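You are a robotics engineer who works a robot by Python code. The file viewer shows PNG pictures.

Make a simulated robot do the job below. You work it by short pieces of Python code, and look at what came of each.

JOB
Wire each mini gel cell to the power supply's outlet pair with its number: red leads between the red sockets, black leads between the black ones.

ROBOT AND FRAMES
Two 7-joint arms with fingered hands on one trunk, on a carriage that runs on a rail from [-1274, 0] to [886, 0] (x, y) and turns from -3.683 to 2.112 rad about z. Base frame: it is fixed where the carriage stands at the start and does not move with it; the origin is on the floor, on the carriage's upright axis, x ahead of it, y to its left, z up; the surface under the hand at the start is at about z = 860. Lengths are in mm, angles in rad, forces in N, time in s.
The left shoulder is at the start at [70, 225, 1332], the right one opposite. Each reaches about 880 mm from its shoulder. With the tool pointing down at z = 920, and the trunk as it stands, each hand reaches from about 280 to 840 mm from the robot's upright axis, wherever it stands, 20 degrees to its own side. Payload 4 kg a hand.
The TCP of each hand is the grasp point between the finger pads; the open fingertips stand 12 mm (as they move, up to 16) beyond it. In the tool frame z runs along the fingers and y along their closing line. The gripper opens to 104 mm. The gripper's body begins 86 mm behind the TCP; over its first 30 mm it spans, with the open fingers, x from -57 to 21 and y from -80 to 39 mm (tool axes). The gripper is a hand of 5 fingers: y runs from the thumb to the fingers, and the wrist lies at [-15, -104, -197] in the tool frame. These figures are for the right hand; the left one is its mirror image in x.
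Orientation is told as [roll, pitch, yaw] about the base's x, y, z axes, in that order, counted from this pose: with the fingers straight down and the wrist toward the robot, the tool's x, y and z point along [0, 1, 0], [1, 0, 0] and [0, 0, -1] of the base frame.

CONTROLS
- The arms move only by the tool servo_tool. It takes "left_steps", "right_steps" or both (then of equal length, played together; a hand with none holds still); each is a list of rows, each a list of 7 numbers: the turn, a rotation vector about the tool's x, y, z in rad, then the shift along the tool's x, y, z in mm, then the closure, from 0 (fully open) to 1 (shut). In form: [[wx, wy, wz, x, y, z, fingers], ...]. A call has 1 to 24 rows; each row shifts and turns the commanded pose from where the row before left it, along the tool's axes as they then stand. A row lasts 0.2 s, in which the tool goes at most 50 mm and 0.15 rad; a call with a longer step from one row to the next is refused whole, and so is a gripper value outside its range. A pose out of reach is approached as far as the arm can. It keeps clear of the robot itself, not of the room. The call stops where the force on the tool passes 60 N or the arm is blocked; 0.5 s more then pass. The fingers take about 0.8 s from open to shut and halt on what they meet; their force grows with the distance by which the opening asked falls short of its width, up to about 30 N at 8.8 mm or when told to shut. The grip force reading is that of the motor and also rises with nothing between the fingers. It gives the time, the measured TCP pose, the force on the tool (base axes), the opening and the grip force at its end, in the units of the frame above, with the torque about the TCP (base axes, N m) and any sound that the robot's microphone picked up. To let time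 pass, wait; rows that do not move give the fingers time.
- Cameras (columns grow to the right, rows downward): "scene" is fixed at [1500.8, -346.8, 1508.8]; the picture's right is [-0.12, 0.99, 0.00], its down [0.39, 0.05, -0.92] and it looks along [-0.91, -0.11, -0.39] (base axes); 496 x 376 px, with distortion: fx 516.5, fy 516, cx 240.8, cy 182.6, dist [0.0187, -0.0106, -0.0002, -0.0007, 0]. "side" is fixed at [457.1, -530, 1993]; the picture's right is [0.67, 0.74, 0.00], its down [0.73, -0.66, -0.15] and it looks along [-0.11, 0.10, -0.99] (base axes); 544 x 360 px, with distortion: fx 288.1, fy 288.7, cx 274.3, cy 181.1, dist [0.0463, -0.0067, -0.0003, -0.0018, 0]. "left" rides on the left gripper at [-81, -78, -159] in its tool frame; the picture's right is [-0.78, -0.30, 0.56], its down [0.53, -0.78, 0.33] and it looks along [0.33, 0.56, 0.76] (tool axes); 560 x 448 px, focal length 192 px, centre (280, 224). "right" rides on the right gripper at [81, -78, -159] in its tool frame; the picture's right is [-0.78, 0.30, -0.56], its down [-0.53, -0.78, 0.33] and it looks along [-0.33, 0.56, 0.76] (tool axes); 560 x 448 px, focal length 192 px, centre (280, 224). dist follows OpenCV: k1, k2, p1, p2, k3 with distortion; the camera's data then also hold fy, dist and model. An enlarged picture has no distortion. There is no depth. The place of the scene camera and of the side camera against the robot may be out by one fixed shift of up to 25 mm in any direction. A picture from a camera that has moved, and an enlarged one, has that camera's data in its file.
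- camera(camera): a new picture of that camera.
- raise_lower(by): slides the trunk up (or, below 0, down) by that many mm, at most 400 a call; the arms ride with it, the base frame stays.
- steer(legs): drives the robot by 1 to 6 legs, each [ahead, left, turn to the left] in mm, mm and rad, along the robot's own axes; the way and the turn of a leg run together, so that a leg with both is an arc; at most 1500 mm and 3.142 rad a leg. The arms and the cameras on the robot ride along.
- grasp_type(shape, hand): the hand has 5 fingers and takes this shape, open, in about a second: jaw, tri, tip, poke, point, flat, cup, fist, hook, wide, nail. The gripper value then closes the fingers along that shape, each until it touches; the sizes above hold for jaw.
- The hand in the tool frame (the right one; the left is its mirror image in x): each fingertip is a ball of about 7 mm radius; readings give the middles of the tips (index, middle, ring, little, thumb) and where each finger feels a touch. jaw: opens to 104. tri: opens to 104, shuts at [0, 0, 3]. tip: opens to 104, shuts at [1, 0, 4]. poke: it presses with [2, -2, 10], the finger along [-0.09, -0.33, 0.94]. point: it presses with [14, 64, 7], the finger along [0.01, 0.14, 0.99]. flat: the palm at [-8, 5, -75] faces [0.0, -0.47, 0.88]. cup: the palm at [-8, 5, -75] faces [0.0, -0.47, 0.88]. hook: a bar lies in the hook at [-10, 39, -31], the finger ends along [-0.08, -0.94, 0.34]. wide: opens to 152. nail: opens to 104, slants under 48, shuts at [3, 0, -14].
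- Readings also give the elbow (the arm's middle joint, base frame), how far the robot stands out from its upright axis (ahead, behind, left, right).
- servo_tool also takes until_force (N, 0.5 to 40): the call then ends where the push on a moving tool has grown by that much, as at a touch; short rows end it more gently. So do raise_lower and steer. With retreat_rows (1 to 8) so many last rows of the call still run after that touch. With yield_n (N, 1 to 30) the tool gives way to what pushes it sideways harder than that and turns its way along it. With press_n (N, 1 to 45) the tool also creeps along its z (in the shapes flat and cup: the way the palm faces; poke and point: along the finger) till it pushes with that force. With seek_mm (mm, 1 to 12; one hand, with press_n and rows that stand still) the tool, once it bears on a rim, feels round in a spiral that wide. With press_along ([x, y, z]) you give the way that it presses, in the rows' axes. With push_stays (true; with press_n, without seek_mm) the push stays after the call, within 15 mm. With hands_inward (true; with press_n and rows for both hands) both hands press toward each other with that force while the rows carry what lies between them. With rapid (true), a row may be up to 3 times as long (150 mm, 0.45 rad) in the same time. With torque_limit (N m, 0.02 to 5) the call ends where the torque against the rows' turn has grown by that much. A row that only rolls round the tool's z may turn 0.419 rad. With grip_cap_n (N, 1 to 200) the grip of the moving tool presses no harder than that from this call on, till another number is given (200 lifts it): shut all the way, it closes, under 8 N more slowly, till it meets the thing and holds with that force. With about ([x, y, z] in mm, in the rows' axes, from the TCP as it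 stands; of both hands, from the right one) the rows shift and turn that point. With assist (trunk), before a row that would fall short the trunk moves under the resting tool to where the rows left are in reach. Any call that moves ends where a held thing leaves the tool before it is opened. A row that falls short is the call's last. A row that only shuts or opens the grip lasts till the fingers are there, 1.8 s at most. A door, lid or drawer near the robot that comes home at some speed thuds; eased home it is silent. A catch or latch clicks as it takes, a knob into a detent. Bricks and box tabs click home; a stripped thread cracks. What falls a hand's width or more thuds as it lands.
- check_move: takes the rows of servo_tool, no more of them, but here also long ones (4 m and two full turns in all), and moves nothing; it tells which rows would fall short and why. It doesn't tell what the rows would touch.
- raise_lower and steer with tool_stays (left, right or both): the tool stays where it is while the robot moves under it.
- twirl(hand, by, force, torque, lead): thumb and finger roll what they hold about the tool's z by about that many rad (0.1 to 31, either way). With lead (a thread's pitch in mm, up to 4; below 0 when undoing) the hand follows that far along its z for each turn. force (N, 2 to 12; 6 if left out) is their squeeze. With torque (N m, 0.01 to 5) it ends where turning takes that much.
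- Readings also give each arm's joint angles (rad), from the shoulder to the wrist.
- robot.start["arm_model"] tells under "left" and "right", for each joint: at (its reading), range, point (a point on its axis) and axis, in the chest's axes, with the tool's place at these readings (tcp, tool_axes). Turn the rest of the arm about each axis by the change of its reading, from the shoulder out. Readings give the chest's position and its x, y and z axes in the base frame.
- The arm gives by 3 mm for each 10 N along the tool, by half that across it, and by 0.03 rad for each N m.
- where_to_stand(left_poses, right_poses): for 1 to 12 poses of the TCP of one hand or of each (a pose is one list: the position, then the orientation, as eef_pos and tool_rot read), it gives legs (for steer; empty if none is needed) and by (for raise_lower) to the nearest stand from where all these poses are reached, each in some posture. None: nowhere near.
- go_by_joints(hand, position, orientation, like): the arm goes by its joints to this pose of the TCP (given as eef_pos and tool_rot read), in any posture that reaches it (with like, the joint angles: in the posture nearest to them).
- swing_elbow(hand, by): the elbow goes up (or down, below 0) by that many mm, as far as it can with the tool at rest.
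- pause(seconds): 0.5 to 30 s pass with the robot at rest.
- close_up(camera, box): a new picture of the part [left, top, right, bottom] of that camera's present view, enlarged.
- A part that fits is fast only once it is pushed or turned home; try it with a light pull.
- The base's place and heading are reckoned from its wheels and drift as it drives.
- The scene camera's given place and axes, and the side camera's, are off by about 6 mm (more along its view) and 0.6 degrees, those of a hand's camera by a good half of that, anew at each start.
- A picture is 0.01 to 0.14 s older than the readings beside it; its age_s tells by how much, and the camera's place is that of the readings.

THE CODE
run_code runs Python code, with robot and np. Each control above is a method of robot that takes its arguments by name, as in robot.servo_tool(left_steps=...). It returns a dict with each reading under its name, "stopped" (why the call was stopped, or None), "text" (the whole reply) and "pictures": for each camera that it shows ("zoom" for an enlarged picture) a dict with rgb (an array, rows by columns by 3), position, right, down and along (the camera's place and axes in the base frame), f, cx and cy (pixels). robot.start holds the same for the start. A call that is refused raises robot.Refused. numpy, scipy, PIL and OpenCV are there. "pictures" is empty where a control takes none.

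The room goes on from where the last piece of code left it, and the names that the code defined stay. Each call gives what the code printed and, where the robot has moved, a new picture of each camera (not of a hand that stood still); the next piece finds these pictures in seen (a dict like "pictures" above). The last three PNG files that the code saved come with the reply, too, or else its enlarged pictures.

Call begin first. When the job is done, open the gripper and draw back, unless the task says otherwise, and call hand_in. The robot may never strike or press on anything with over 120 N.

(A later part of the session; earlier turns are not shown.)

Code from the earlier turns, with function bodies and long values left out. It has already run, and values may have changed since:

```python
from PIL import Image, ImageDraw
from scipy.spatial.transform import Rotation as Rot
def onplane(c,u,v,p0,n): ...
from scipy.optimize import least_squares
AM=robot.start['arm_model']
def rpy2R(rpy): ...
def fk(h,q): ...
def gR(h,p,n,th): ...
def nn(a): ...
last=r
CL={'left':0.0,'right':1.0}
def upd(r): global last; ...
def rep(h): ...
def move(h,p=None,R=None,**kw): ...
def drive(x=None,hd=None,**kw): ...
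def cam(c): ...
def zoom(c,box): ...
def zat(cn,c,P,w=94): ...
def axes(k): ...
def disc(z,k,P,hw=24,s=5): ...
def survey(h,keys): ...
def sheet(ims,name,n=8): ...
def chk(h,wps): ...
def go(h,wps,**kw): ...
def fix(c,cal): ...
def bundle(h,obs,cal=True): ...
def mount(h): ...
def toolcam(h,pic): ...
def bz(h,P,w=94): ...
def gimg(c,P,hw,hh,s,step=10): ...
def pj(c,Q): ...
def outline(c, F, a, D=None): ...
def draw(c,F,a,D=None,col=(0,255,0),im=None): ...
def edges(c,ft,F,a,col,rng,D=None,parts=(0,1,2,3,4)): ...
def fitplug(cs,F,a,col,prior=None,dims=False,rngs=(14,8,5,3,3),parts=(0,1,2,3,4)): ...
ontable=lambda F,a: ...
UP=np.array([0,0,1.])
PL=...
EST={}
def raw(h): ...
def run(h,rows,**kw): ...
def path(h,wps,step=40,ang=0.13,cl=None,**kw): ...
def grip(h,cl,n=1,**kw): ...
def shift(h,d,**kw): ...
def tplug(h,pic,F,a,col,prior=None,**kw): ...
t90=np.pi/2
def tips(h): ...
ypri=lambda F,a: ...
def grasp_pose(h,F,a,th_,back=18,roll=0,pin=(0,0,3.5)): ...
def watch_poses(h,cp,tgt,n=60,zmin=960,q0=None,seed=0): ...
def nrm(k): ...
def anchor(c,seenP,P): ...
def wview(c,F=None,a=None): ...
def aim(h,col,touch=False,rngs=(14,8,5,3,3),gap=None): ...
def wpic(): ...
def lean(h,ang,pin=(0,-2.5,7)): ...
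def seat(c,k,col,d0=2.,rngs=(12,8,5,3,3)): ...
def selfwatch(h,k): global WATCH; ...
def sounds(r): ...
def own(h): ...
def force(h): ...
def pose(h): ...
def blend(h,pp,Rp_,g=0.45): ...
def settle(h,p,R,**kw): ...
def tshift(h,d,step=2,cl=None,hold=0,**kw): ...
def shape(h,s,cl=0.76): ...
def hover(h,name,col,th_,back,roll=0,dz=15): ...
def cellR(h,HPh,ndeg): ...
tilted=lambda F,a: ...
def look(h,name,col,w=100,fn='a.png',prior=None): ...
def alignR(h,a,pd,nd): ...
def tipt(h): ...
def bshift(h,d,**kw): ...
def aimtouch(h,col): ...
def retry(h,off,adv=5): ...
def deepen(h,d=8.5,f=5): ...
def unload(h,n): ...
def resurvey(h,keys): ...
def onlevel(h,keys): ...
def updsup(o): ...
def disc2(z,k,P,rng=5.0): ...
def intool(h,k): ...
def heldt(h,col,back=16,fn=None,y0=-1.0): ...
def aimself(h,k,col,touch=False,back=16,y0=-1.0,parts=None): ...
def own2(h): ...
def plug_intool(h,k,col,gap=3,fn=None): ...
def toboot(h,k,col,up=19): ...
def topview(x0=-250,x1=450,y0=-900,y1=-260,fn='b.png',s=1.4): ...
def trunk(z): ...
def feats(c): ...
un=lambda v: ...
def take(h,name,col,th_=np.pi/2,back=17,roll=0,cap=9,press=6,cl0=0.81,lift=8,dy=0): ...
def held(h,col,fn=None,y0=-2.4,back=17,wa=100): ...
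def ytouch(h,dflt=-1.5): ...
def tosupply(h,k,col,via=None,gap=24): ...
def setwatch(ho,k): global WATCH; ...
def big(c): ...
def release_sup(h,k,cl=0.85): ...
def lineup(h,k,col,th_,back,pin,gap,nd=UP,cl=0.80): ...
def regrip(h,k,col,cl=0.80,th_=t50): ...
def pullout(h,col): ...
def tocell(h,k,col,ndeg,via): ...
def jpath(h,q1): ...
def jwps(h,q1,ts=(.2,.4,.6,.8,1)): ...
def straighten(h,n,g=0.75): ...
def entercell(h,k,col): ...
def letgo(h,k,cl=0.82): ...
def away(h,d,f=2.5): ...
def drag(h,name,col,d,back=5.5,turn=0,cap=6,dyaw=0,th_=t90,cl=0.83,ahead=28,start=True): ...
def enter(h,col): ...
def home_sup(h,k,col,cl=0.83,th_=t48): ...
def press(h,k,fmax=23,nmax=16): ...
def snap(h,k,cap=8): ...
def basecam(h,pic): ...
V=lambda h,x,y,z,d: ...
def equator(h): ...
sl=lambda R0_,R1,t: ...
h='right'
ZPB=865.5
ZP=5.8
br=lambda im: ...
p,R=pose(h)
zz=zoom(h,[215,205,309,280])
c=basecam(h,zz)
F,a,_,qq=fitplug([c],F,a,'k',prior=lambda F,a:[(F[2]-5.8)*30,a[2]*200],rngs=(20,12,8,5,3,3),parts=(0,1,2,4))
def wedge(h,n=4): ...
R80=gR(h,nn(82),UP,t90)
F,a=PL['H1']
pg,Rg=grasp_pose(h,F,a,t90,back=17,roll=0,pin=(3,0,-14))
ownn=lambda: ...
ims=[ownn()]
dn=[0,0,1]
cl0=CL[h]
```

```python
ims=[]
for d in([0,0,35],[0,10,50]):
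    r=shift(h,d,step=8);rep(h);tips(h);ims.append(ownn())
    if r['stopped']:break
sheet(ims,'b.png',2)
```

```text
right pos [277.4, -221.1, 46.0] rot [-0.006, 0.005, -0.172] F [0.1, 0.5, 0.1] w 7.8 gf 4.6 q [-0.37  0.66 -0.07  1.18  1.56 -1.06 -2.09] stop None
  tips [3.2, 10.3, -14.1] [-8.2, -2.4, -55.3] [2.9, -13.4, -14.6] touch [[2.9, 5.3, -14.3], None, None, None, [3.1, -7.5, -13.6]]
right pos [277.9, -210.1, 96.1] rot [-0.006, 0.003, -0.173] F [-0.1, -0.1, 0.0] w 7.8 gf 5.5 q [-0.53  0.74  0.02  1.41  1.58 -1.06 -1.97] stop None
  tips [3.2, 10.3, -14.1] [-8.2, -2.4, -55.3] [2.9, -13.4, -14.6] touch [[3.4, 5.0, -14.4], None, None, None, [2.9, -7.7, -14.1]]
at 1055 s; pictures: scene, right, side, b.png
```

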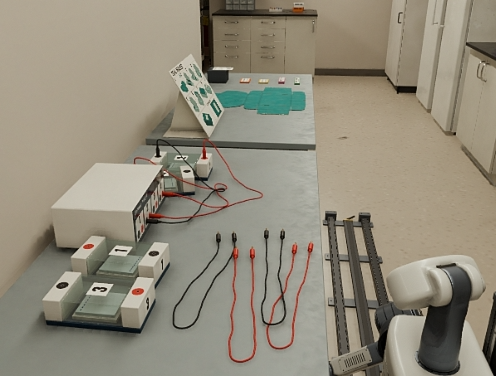

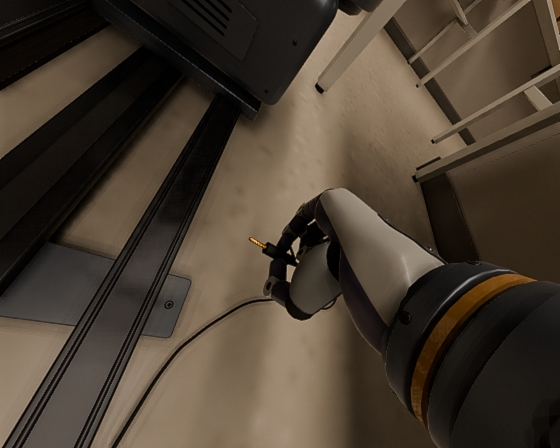

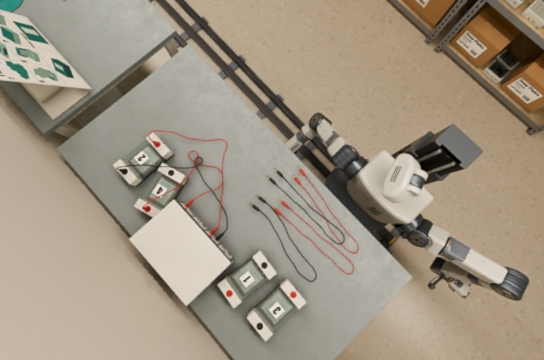

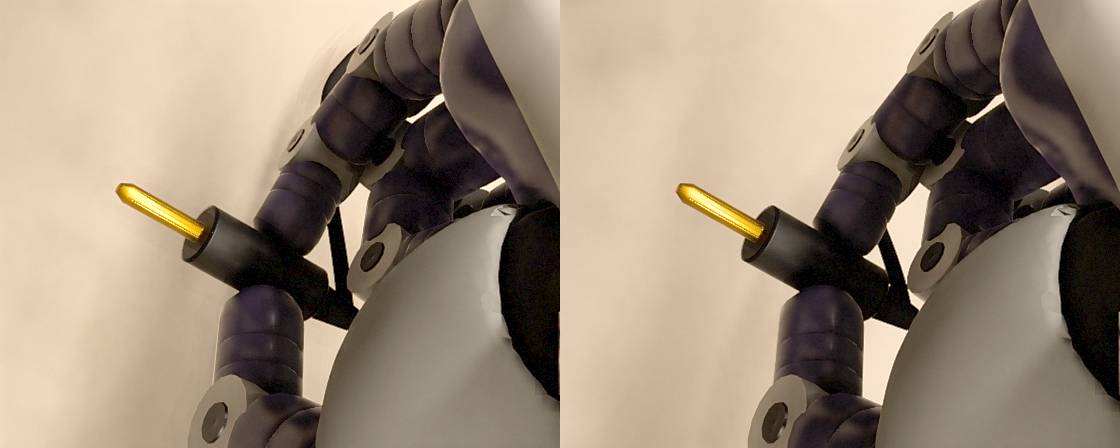

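```python
R60=gR(h,nn(55),UP,t90)
go(h,[([262,-185,170],R60),([240,-140,230],R60)],step=12,ang=0.07);rep(h);tips(h);print(last['right_elbow'],last['stands out'])
ims=[ownn()]
if last['stands out'][0]<236:
    upd(robot.raise_lower(by=300));EST.clear();rep(h);tips(h);print(last['chest position'],last['stands out'],last['stopped']);ims.append(ownn())
sheet(ims,'b.png',2)
```

```text
right pos [239.4, -138.5, 228.6] rot [0.002, -0.002, -0.605] F [-0.5, -0.1, 0.4] w 7.8 gf 4.8 q [-1.08  0.56  0.63  1.87  1.65 -1.08 -1.66] stop None
  tips [3.2, 10.3, -14.1] [-8.2, -2.4, -55.3] [2.9, -13.4, -14.6] touch [[3.1, 5.0, -14.7], None, None, None, [2.9, -6.7, -14.1]]
[260.3, 165.6, 573.4] [228.0, 241.0, 705.0, 2171.0]
right pos [239.1, -139.5, 529.0] rot [0.002, 0.0, -0.605] F [-0.9, 1.4, 0.0] w 7.8 gf 5.3 q [-1.08  0.56  0.63  1.87  1.65 -1.08 -1.66] stop None
  tips [3.2, 10.3, -14.1] [-8.2, -2.4, -55.3] [2.9, -13.4, -14.6] touch [[3.5, 5.1, -14.0], None, None, None, [2.6, -7.5, -13.6]]
[676.2, -0.2, 1019.1] [228.0, 241.0, 704.0, 2171.0] None
at 1062 s; pictures: scene, right, left, side, b.png
```

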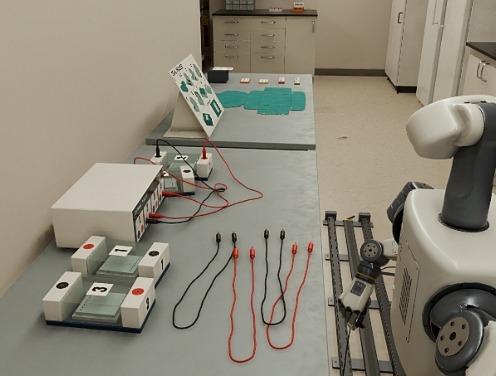

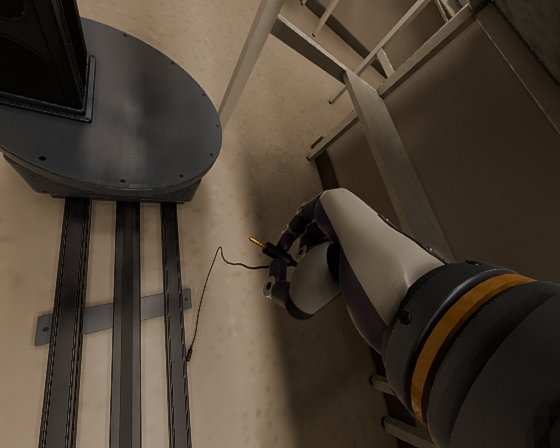

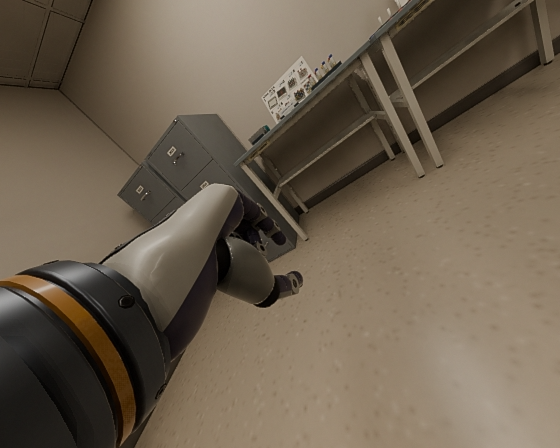

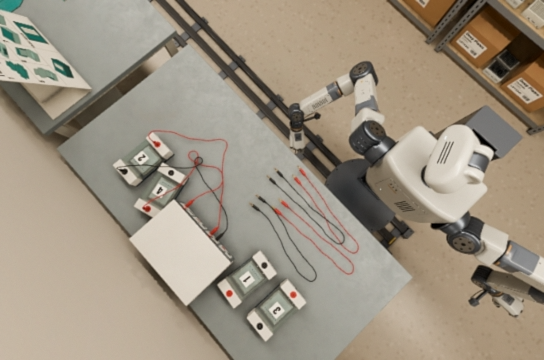

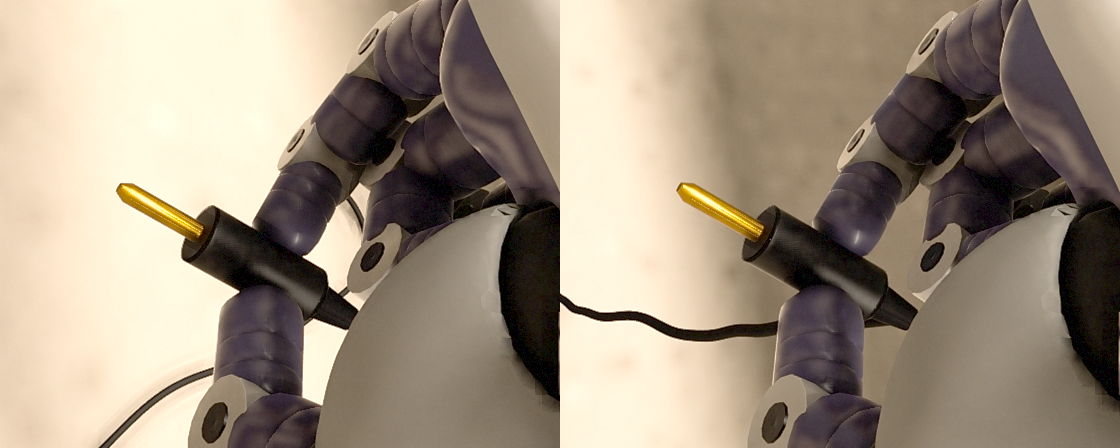

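```python
go(h,[([140,-150,545],R60)],step=12);print(last['stands out'])
if last['stands out'][0]<240:
    upd(robot.raise_lower(by=130));print(last['stopped'])
    upd(robot.raise_lower(by=130,until_force=4));print(last['stopped']);EST.clear();rep(h);tips(h)
    if not last['stopped']: upd(robot.raise_lower(by=140))
    EST.clear();rep(h);tips(h);print(last['chest position'],last['stands out'],last['stopped'])
Image.fromarray(ownn()).save('a.png')
```

```text
[228.0, 228.0, 704.0, 2171.0]
None
None
right pos [140.2, -149.9, 807.2] rot [-0.001, 0.0, -0.615] F [0.0, -0.2, 0.1] w 7.8 gf 5.0 q [-0.89  0.6   0.82  1.59  1.65 -1.39 -1.76] stop None
  tips [4.6, 8.9, -13.8] [-8.2, -2.4, -55.3] [2.9, -13.4, -14.6] touch [[4.1, 4.0, -13.3], None, None, None, [3.2, -6.8, -13.7]]
right pos [139.5, -150.1, 946.7] rot [-0.001, 0.0, -0.615] F [-0.3, -0.3, 0.0] w 7.8 gf 5.3 q [-0.89  0.6   0.82  1.59  1.65 -1.39 -1.76] stop None
  tips [4.6, 8.9, -13.8] [-8.2, -2.4, -55.3] [2.9, -13.4, -14.6] touch [[4.2, 4.4, -13.1], None, None, None, [3.6, -7.5, -14.5]]
[675.5, 0.1, 1419.5] [228.0, 228.0, 704.0, 2171.0] None
at 1079 s; pictures: scene, right, left, side, a.png
```

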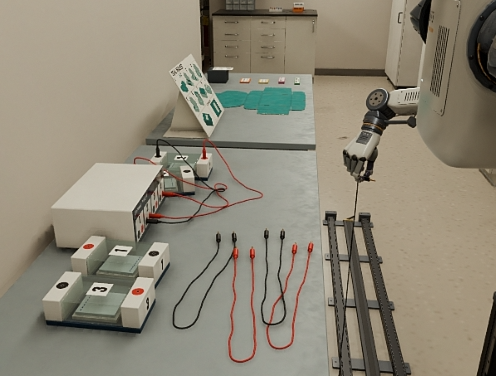

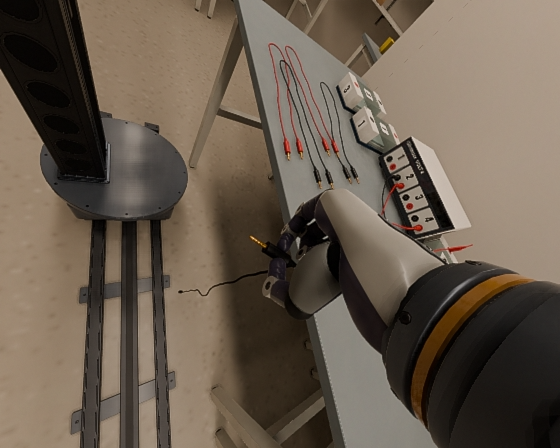

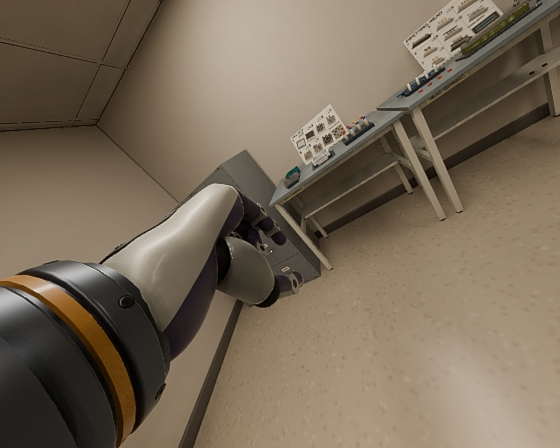

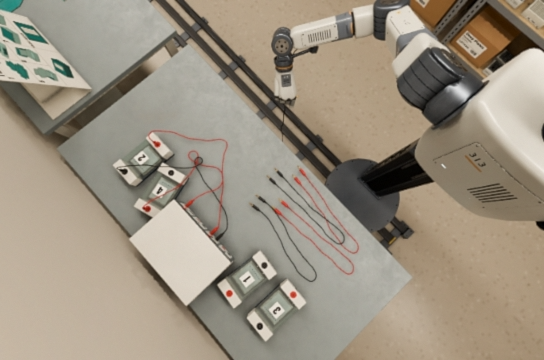

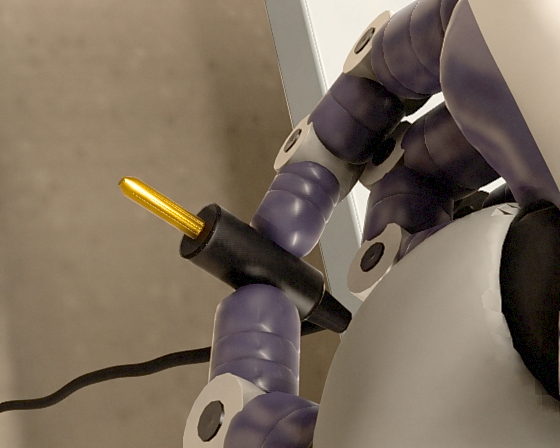

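```python
def HR(yaw,tilt):
    d=np.array(nn(yaw));t=np.radians(tilt);return gR('right',d*np.cos(t)+UP*np.sin(t),UP*np.cos(t)-d*np.sin(t),t90)
for yaw,tilt in((0,0),(-45,0),(-90,0),(-45,35),(-90,35),(-120,35),(-90,60),(-120,60)):
    wps=[([100,-150,1150],HR((55+yaw)/2,tilt*.3)),([60,-150,1400],HR(yaw,tilt*.7)),([80,-170,1640],HR(yaw,tilt)),([200,-350,1640],HR(yaw,tilt)),([-20,-350,1380],HR(yaw,tilt*.6)),([130,-470,1080],HR(yaw/2,0)),([240,-560,900],HR(-30,0))]
    print(yaw,tilt,chk(h,wps)['text'].split('\n')[0][:230])
cs=cam('scene');cr=basecam(h,cam(h))
z=zoom('right',[150,250,244,325]);Image.fromarray(z['rgb']).save('a.png')
```

```text
0 0 right hand would fall short: row 5, 6, 7, 8, 9, 15, 16 (row 5: joint 1, 6 at its end (1 is at the shoulder); short by 78.0 mm and 0.0 rad; another posture of the arm reaches the last pose; with assist the robot looks for a place f
-45 0 right hand would fall short: row 7, 8, 9, 10, 11, 12, 17, 18 (row 7: joint 1, 6 at its end (1 is at the shoulder); short by 84.0 mm and 0.0 rad; another posture of the arm reaches the last pose; with assist the robot looks for a p
-90 0 right hand would fall short: row 8, 9, 10, 11, 12, 13, 14, 15, 19, 20 (row 8: joint 1, 6 at its end (1 is at the shoulder); short by 43.0 mm and 0.209 rad; another posture of the arm reaches the last pose; with assist the robot lo
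-45 35 right hand would fall short: row 7, 8, 9, 10, 11, 17, 18 (row 7: joint 1, 6 at its end (1 is at the shoulder); short by 12.0 mm and 0.0 rad; another posture of the arm reaches the last pose; with assist the robot looks for a place
-90 35 right hand would fall short: row 9, 10, 11, 12, 13, 14, 19, 20 (row 9: joint 1, 6 at its end (1 is at the shoulder); short by 62.0 mm and 0.052 rad; another posture of the arm reaches the last pose; with assist the robot looks for
-120 35 right hand would fall short: row 8, 9, 10, 11, 12, 13, 14, 15, 19, 20 (row 8: joint 1, 6 at its end (1 is at the shoulder); short by 31.0 mm and 0.175 rad; another posture of the arm reaches the last pose; with assist the robot lo
-90 60 right hand would fall short: row 10, 11, 12, 13, 19, 20 (row 10: joint 3, 6 at its end (1 is at the shoulder); short by 60.0 mm and 0.07 rad; another posture of the arm reaches the last pose; with assist the robot looks for a plac
-120 60 right hand would fall short: row 9, 10, 11, 12, 13, 14, 15, 20, 21 (row 9: joint 1, 6 at its end (1 is at the shoulder); short by 58.0 mm and 0.07 rad; another posture of the arm reaches the last pose; with assist the robot looks
at 1079 s; pictures: scene, side, a.png
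```

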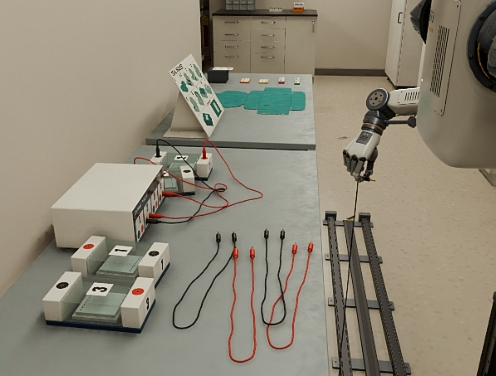

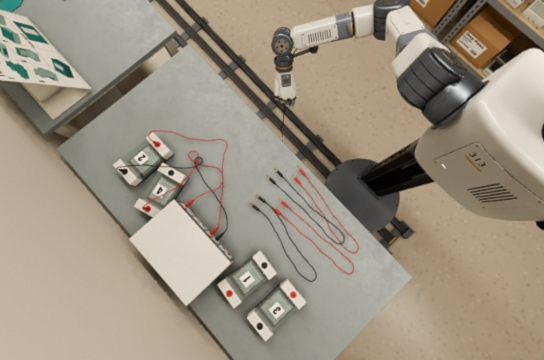

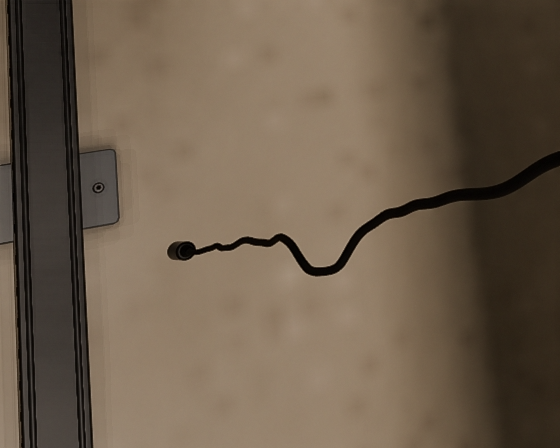

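```python
def planpos(h,P,q0,tw=1.0,Rend=None):
    m=AM[h];lo,hi=m['Rg'].T;mid=(lo+hi)/2;hr=(hi-lo)/2;Rc=np.array(last['chest axes']).T;c0=np.array(last['chest position']);N=len(P)
    def f(x):
        Q=np.vstack([q0,x.reshape(N,7)]);res=[]
        for i in range(N):
            p,R,pts,_=fk(h,Q[i+1]);R=Rc@R
            res+=list((Rc@p+c0-P[i])/20)+list(0.5*((Q[i+1]-mid)/hr)**5)+list((Q[i+1]-Q[i])*0.6)+[tw*0.35*(R[2,2]+1),tw*0.5*R[2,1]]
        if Rend is not None: res+=list(3*Rot.from_matrix(R@Rend.T).as_rotvec())
        return np.array(res)
    s=least_squares(f,np.tile(q0,N),bounds=(np.tile(lo+.1,N),np.tile(hi-.1,N)),max_nfev=40);Q=s.x.reshape(N,7);W=[]
    for i in range(N):
        p,R,pts,_=fk(h,Q[i]);U,_,Vv=np.linalg.svd(Rc@R);W.append((np.array(P[i],float),U@Vv))
        print(P[i],Q[i],'z',(Rc@R)[:,2],'x',(Rc@R)[:,0],'elb',(Rc@pts[3]+c0).round())
    return W,Q
PP=[[110,-170,1100],[70,-180,1280],[50,-180,1460],[60,-180,1640],[200,-350,1640]]
W,Q=planpos(h,PP,np.array(last['right_joint angles']))
print(chk(h,W)['text'])
```

```text
[110, -170, 1100] [-0.83  0.51  1.27  1.76  1.74 -1.58 -1.1 ] z [ 0.18 -0.08 -0.98] x [0.91 0.4  0.13] elb [ 266.  136. 1221.]
[70, -180, 1280] [-0.76  0.61  1.7   1.82  1.83 -1.64 -0.49] z [ 0.23 -0.34 -0.91] x [0.97 0.01 0.24] elb [ 238.  114. 1228.]
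[50, -180, 1460] [-0.64  0.83  2.01  1.73  1.9  -1.61  0.04] z [ 0.33 -0.69 -0.64] x [ 0.85 -0.08  0.52] elb [ 187.   65. 1251.]
[60, -180, 1640] [-0.48  1.14  2.13  1.58  1.92 -1.49  0.41] z [ 0.48 -0.84 -0.25] x [0.71 0.22 0.67] elb [ 134.   -5. 1313.]
[200, -350, 1640] [-0.6   1.48  1.83  1.67  1.95 -1.51  0.55] z [ 0.58 -0.47 -0.66] x [0.79 0.14 0.6 ] elb [ 110.  -61. 1413.]
every row is in reach
right fingertips at the last pose, as now bent (base frame): [[192.0, -351.0, 1656.0], [160.0, -323.0, 1671.0], [143.0, -319.0, 1665.0], [130.0, -318.0, 1661.0], [195.0, -332.0, 1646.0]]
at 1079 s; pictures: scene, side
```

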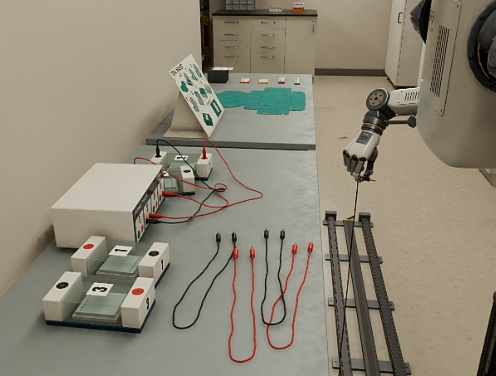

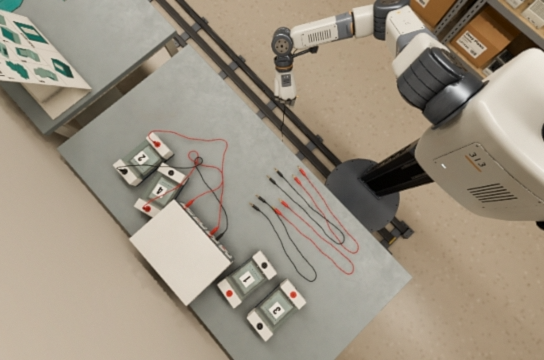

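```python
go(h,W[:4],step=14,ang=0.06);rep(h);tips(h);print(last['right_elbow'])
Image.fromarray(ownn()).save('a.png')
z=zoom('scene',[250,100,450,250]);Image.fromarray(z['rgb']).save('b.png');zs=z
```

```text
right pos [60.5, -179.6, 1639.9] rot [1.216, -0.779, -2.362] F [0.9, 1.0, -1.1] w 6.3 gf 5.3 q [-0.78  1.05  2.23  1.58  2.1  -1.34  0.34] stop None
  tips [4.6, 8.9, -13.8] [-8.2, -2.4, -55.3] [2.7, -14.0, -15.0] touch [[3.2, 3.0, -13.3], None, None, None, [3.3, -8.1, -13.3]]
[149.6, 47.5, 1316.3]
at 1092 s; pictures: scene, right, side, a.png, b.png
```

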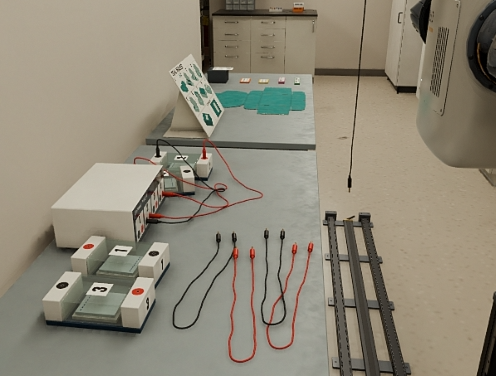

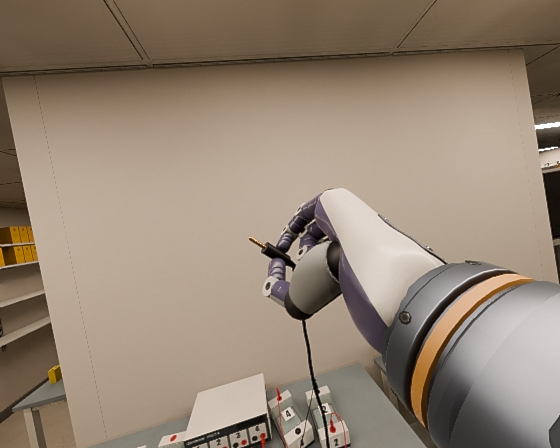

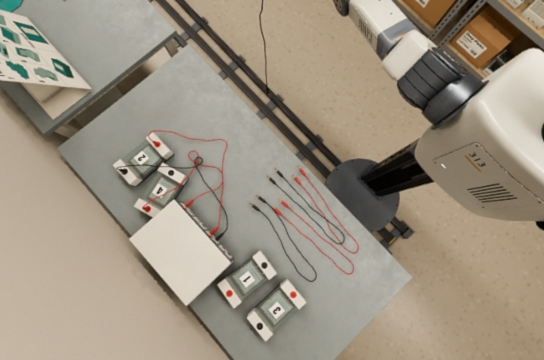

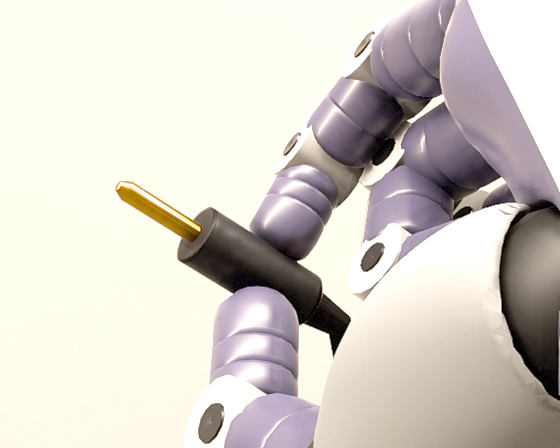

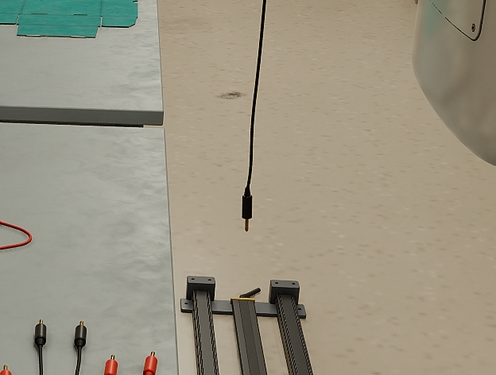

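```python
tipP=onplane(zs,247,231,np.array([40,0,0.]),np.array([1.,0,0]));print(tipP, 'ref plug on bench',onplane(zs,81,325,np.array([285,0,0.]),np.array([1.,0,0])))
PP=[[90,-200,1660],[190,-355,1660],[200,-360,1610],[150,-360,1540],[50,-358,1440],[-50,-360,1340],[-60,-405,1290],[30,-430,1190],[130,-470,1070],[220,-520,950],[240,-530,900]]
W,Q=planpos(h,PP,np.array(last['right_joint angles']),Rend=gR(h,nn(-25),UP,t90))
print(chk(h,W)['text'])
```

```text
[  40.   -183.82  860.79] ref plug on bench [ 285.   -376.25  850.52]
[90, -200, 1660] [-0.56  1.18  2.11  1.58  2.03 -1.46  0.65] z [ 0.66 -0.73 -0.18] x [0.52 0.27 0.81] elb [ 130.   -2. 1329.]
[190, -355, 1660] [-0.56  1.47  1.79  1.65  1.92 -1.46  0.8 ] z [ 0.68 -0.52 -0.52] x [0.62 0.05 0.78] elb [ 111.  -60. 1411.]
[200, -360, 1610] [-0.49  1.42  1.68  1.76  1.86 -1.52  0.83] z [ 0.63 -0.47 -0.62] x [ 0.67 -0.06  0.74] elb [ 112.  -55. 1394.]
[150, -360, 1540] [-0.45  1.27  1.59  1.81  1.72 -1.55  0.79] z [ 0.56 -0.51 -0.65] x [ 0.65 -0.21  0.73] elb [ 120.  -35. 1347.]
[50, -358, 1440] [-0.43  1.09  1.48  1.76  1.46 -1.52  0.72] z [ 0.45 -0.58 -0.68] x [ 0.53 -0.44  0.73] elb [ 141.  -14. 1292.]
[-50, -360, 1340] [-0.38  1.    1.32  1.61  1.15 -1.4   0.67] z [ 0.28 -0.6  -0.75] x [ 0.38 -0.64  0.66] elb [ 155.  -14. 1262.]
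[-60, -405, 1290] [-0.25  0.98  1.09  1.59  0.97 -1.27  0.64] z [ 0.18 -0.55 -0.82] x [ 0.45 -0.7   0.56] elb [ 159.  -36. 1248.]
[30, -430, 1190] [-0.22  0.82  0.86  1.75  0.87 -1.3   0.57] z [ 0.23 -0.36 -0.9 ] x [ 0.6  -0.68  0.43] elb [ 192.  -35. 1202.]
[130, -470, 1070] [-0.13  0.64  0.56  1.77  0.7  -1.21  0.51] z [ 0.28 -0.22 -0.93] x [ 0.71 -0.61  0.36] elb [ 241.  -52. 1153.]
[220, -520, 950] [ 0.01  0.46  0.26  1.58  0.45 -1.04  0.45] z [ 0.25 -0.11 -0.96] x [ 0.8  -0.54  0.27] elb [ 296.  -92. 1118.]
[240, -530, 900] [ 0.07  0.43  0.08  1.47  0.2  -0.97  0.39] z [ 0.01 -0.   -1.  ] x [ 0.91 -0.42  0.01] elb [ 310. -111. 1113.]
every row is in reach
right fingertips at the last pose, as now bent (base frame): [[240.0, -540.0, 915.0], [234.0, -524.0, 956.0], [219.0, -516.0, 964.0], [208.0, -510.0, 969.0], [249.0, -519.0, 916.0]]
at 1092 s; pictures: scene, side
```

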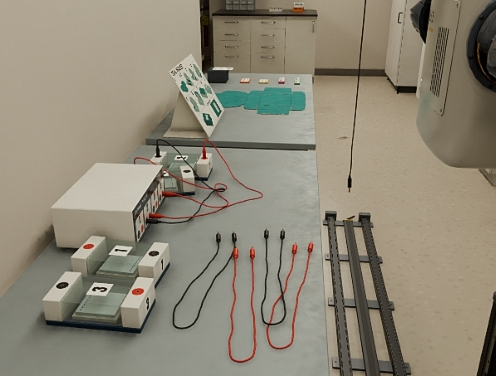

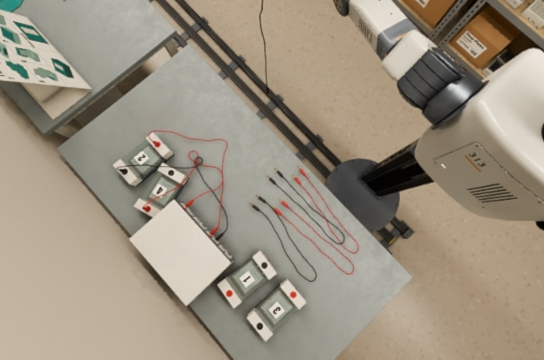

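```python
PP=[[70,-185,1682],[226,-368,1680],[226,-368,1630],[165,-368,1565],[60,-368,1460],[-50,-372,1350],[-65,-420,1300],[30,-440,1200],[130,-480,1090],[220,-520,990],[280,-560,900]]
W=[(np.array(p_,float),w[1]) for p_,w in zip(PP,W)]
print(chk(h,W)['text'].split('\n')[0])
go(h,W[:2],step=8,ang=0.05);upd(robot.pause(seconds=2));rep(h);tips(h)
z=zoom('scene',[220,130,360,236]);Image.fromarray(z['rgb']).save('a.png')
go(h,W[2:5],step=10,ang=0.05);rep(h);tips(h)
topview()
```

```text
every row is in reach
right pos [224.1, -367.7, 1680.8] rot [0.988, -0.364, -1.983] F [0.01, -0.02, -0.31] w 5.7 gf 5.1 q [-0.77  1.53  2.    1.7   1.9  -1.41  0.89] stop None
  tips [4.0, 8.8, -13.5] [-8.2, -2.4, -55.3] [2.7, -12.3, -15.6] touch [[3.0, 4.3, -12.9], None, None, None, [3.0, -8.1, -11.7]]
right pos [61.2, -368.6, 1459.7] rot [0.827, -0.106, -2.383] F [0.6, 0.0, -0.3] w 5.6 gf 5.3 q [-0.83  1.14  1.7   1.76  1.6  -1.35  0.79] stop None
  tips [4.0, 8.8, -13.5] [-8.2, -2.4, -55.3] [3.1, -13.1, -13.7] touch [[3.0, 4.0, -11.9], None, None, None, [2.6, -7.9, -12.3]]
at 1113 s; pictures: scene, right, side, a.png, b.png
```

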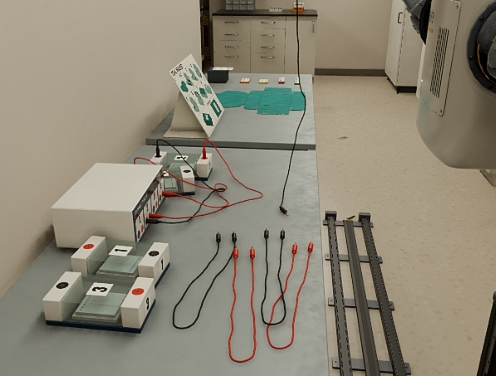

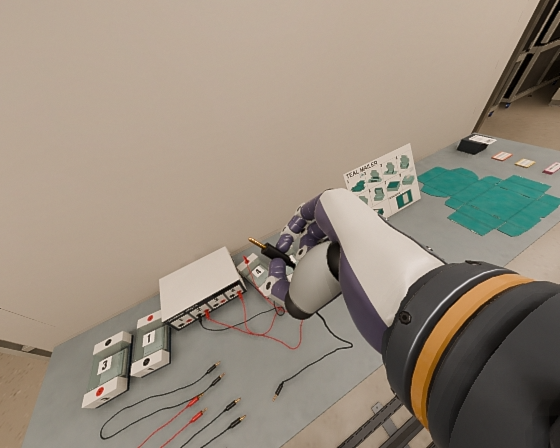

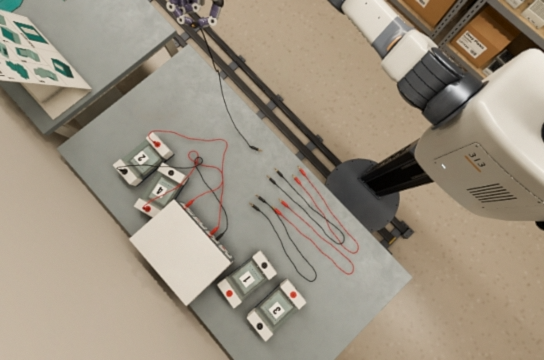

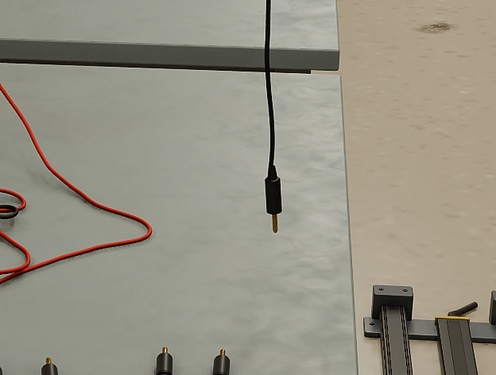

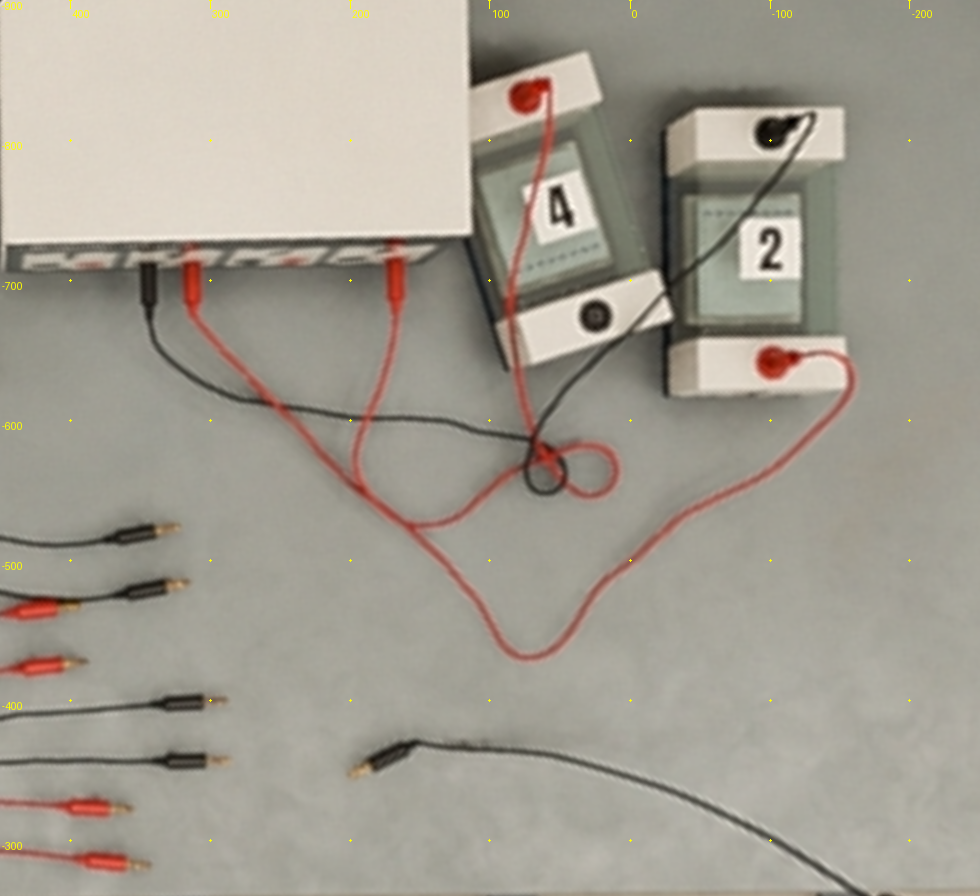

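```python
W[5]=(np.array([-50,-385,1330.]),W[5][1]);W[6]=(np.array([-65,-435,1250.]),W[6][1]);W[7]=(np.array([30,-460,1120.]),W[7][1]);W[8]=(np.array([130,-480,1020.]),W[8][1]);W[9]=(np.array([200,-490,950.]),W[9][1])
go(h,W[5:10],step=16,ang=0.07);rep(h);tips(h)
Image.fromarray(ownn()).save('a.png');topview()
```

```text
right pos [199.3, -488.2, 948.9] rot [0.276, 0.04, -2.148] F [-0.5, -0.6, -0.8] w 5.6 gf 5.2 q [-0.13  1.04 -0.22  1.62  0.63 -0.69  1.06] stop None
  tips [4.0, 8.8, -13.5] [-8.2, -2.4, -55.3] [3.1, -13.1, -13.7] touch [[2.4, 4.3, -11.3], None, None, None, [2.7, -7.0, -11.9]]
at 1127 s; pictures: scene, right, side, a.png, b.png
```

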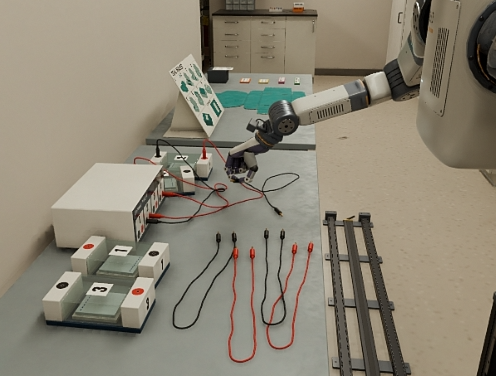

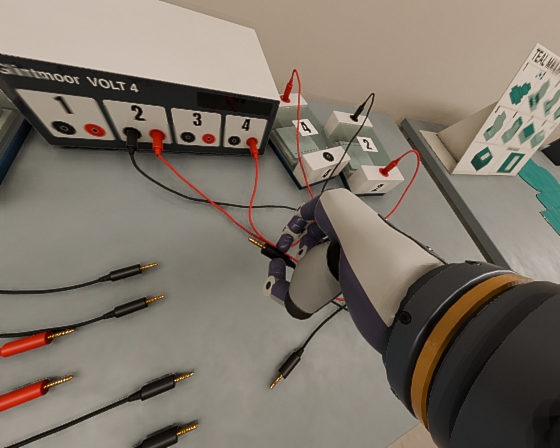

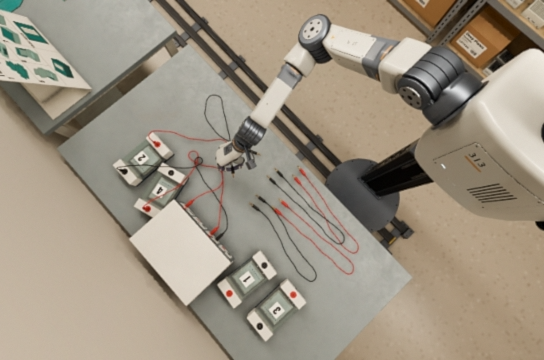

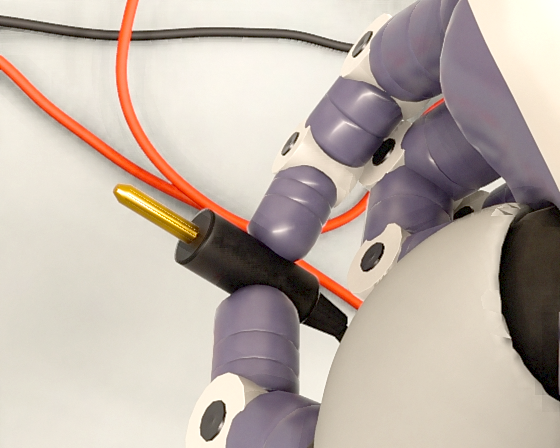

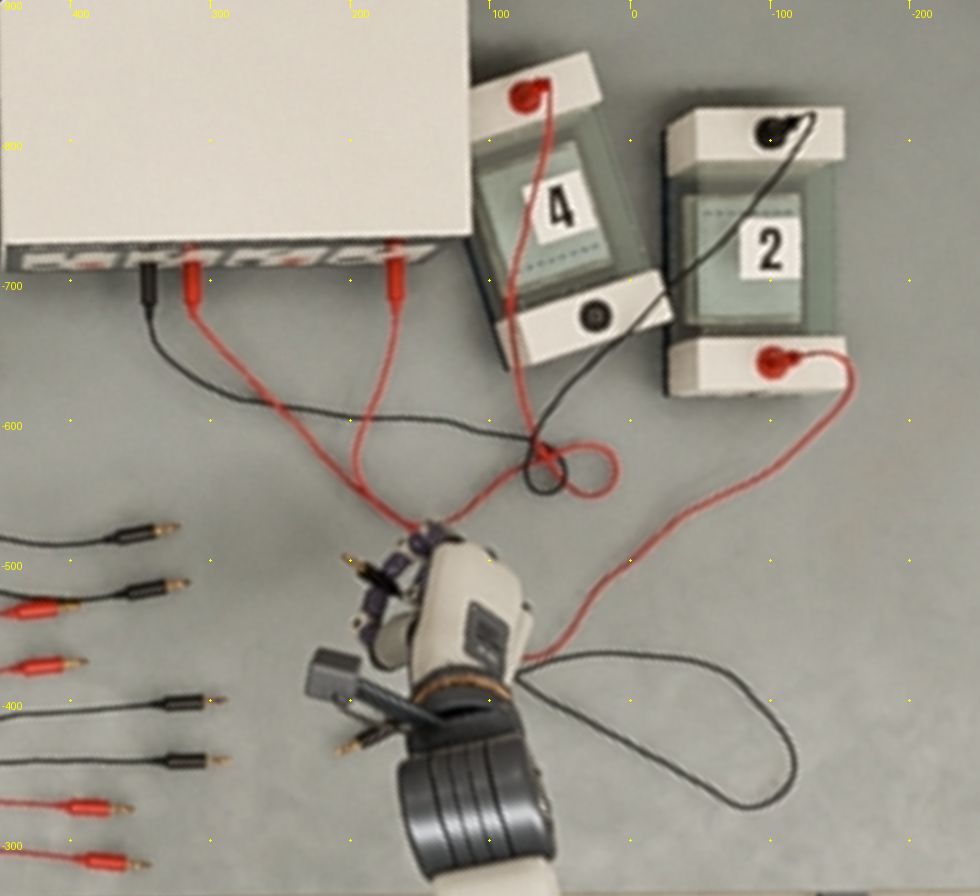

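```python
ZP=ZPB
Rd=gR(h,nn(-35),UP,t90)
go(h,[([250,-515,900],Rd),([255,-520,872],Rd)],step=12,ang=0.07);tips(h)
r=bshift(h,[0,0,-22],step=1.5,until_force=2.2);rep(h);tips(h)
grip(h,0.78,3);bshift(h,[0,0,45],step=6);rep(h)
go(h,[([235,-500,960],Rd)],step=15)
PL['H1']=(np.array([272,-532,ZP]),un(nn(-35)));look(h,'H1','k');topview()
```

```text
tips [3.1, 8.9, -14.9] [-8.2, -2.4, -55.3] [2.9, -12.9, -16.0] touch [[3.3, 4.4, -12.9], None, None, None, [3.5, -7.1, -13.1]]
right pos [254.9, -520.6, 855.1] rot [-0.001, 0.001, -2.184] F [0.5, 0.2, 0.1] w 6.1 gf 5.1 q [ 0.15  0.68 -0.46  1.38  0.1  -0.92  1.13] stop stopped in row 14 (right hand): the force on the tool changed by as much as was asked; the commanded pose now lies on the row's line, as far along as the tool got
  tips [3.1, 8.9, -14.9] [-8.2, -2.4, -55.3] [2.9, -12.9, -16.0] touch [[2.1, 4.1, -11.8], None, None, None, [3.3, -6.9, -13.0]]
right pos [256.4, -520.7, 899.8] rot [-0.001, 0.0, -2.184] F [0.1, 0.0, -1.4] w 23.1 gf 0.1 q [ 0.13  0.74 -0.42  1.53  0.16 -1.03  1.11] stop None
H1 [ 273.61 -524.56  865.5 ] [ 83.13 -55.58   0.02] (81, 0.5685242028604897)
at 1138 s; pictures: scene, right, side, a.png, b.png
```

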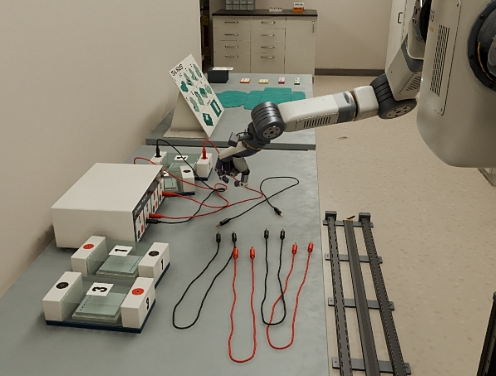

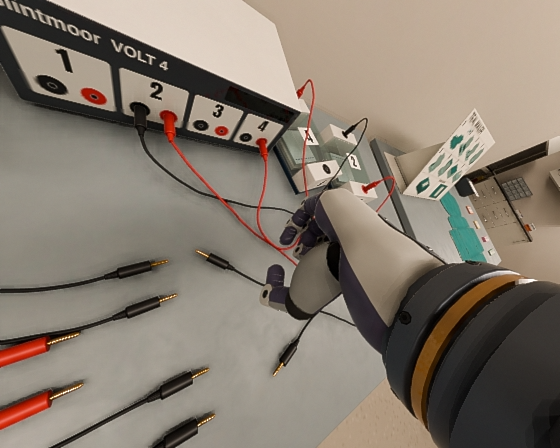

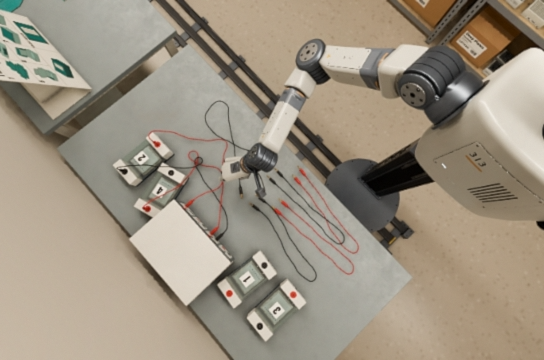

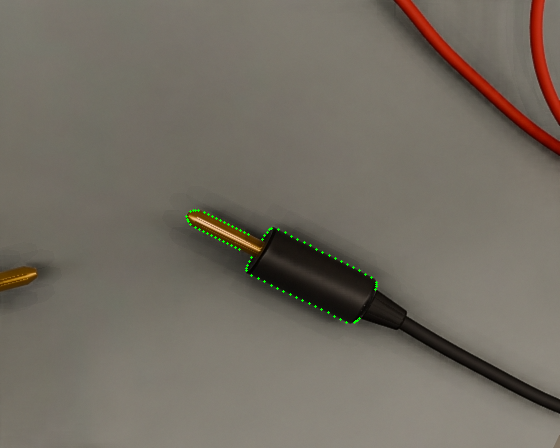

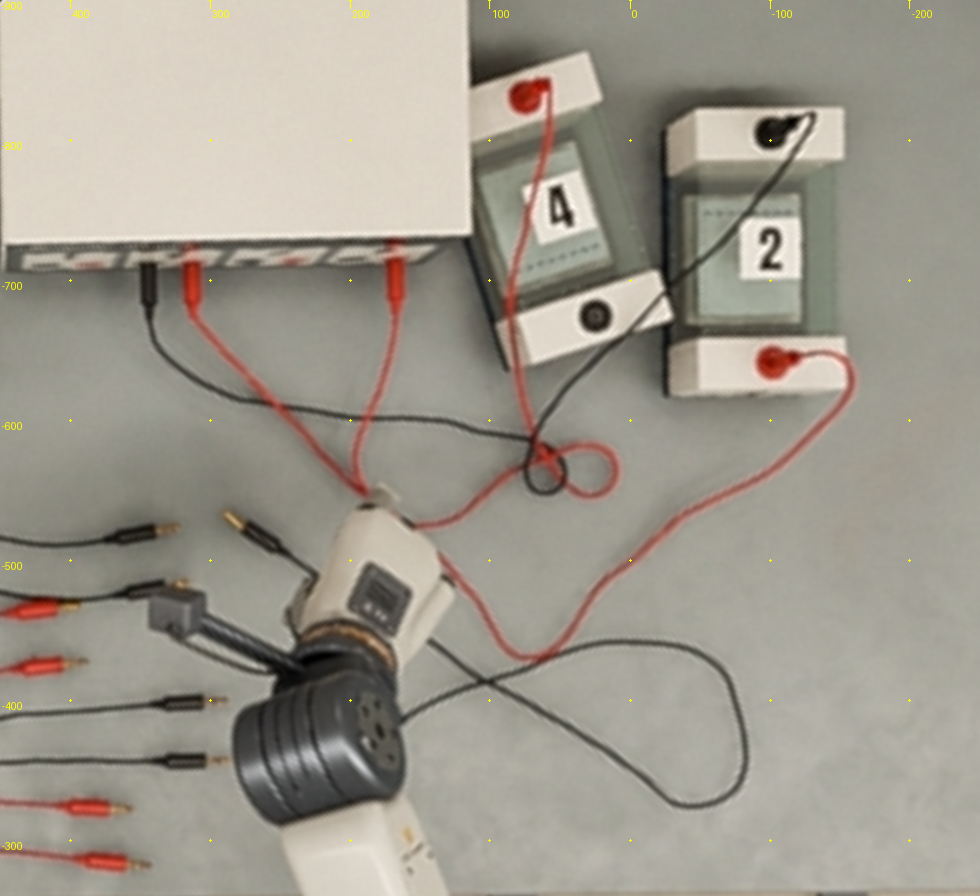

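```python
go('right',[([215,-330,1045],gR('right',nn(-50),UP,t90))],step=25)
p,R=pose('left');Rt=rpy2R([-0.733,0.896,-1.551])
go('left',[([1150,-420,1090],sl(R,Rt,.33)),([800,-520,1090],sl(R,Rt,.67)),([510,-444,1065],Rt)],step=35,ang=0.12);rep('left');print(last['left_elbow'])
drive(hd=-0.897);drive(x=398);EST.clear();rep('left');rep('right')
```

```text
left pos [509.9, -443.9, 1063.8] rot [-0.734, 0.896, -1.555] F [0.9, -0.8, -0.3] w 29.6 gf 0.0 q [ 0.89  0.16 -1.23  1.46  1.2  -1.19  1.64] stop None
[935.3, -334.0, 1214.5]
stand [674.9, 2.1, -0.888] None
stand [399.3, -3.1, -0.89] None
left pos [550.2, -451.2, 1064.1] rot [-0.733, 0.897, -0.876] F [-0.9, 0.3, 0.7] w 29.6 gf 0.2 q [ 0.89  0.16 -1.23  1.46  1.2  -1.19  1.64] stop None
right pos [248.2, -545.2, 1046.8] rot [-0.005, 0.001, -1.766] F [0.8, -0.5, 0.3] w 23.1 gf 0.1 q [-0.84  1.07  0.36  2.32  0.31 -1.34  1.49] stop None
at 1153 s; pictures: scene, right, left, side
```

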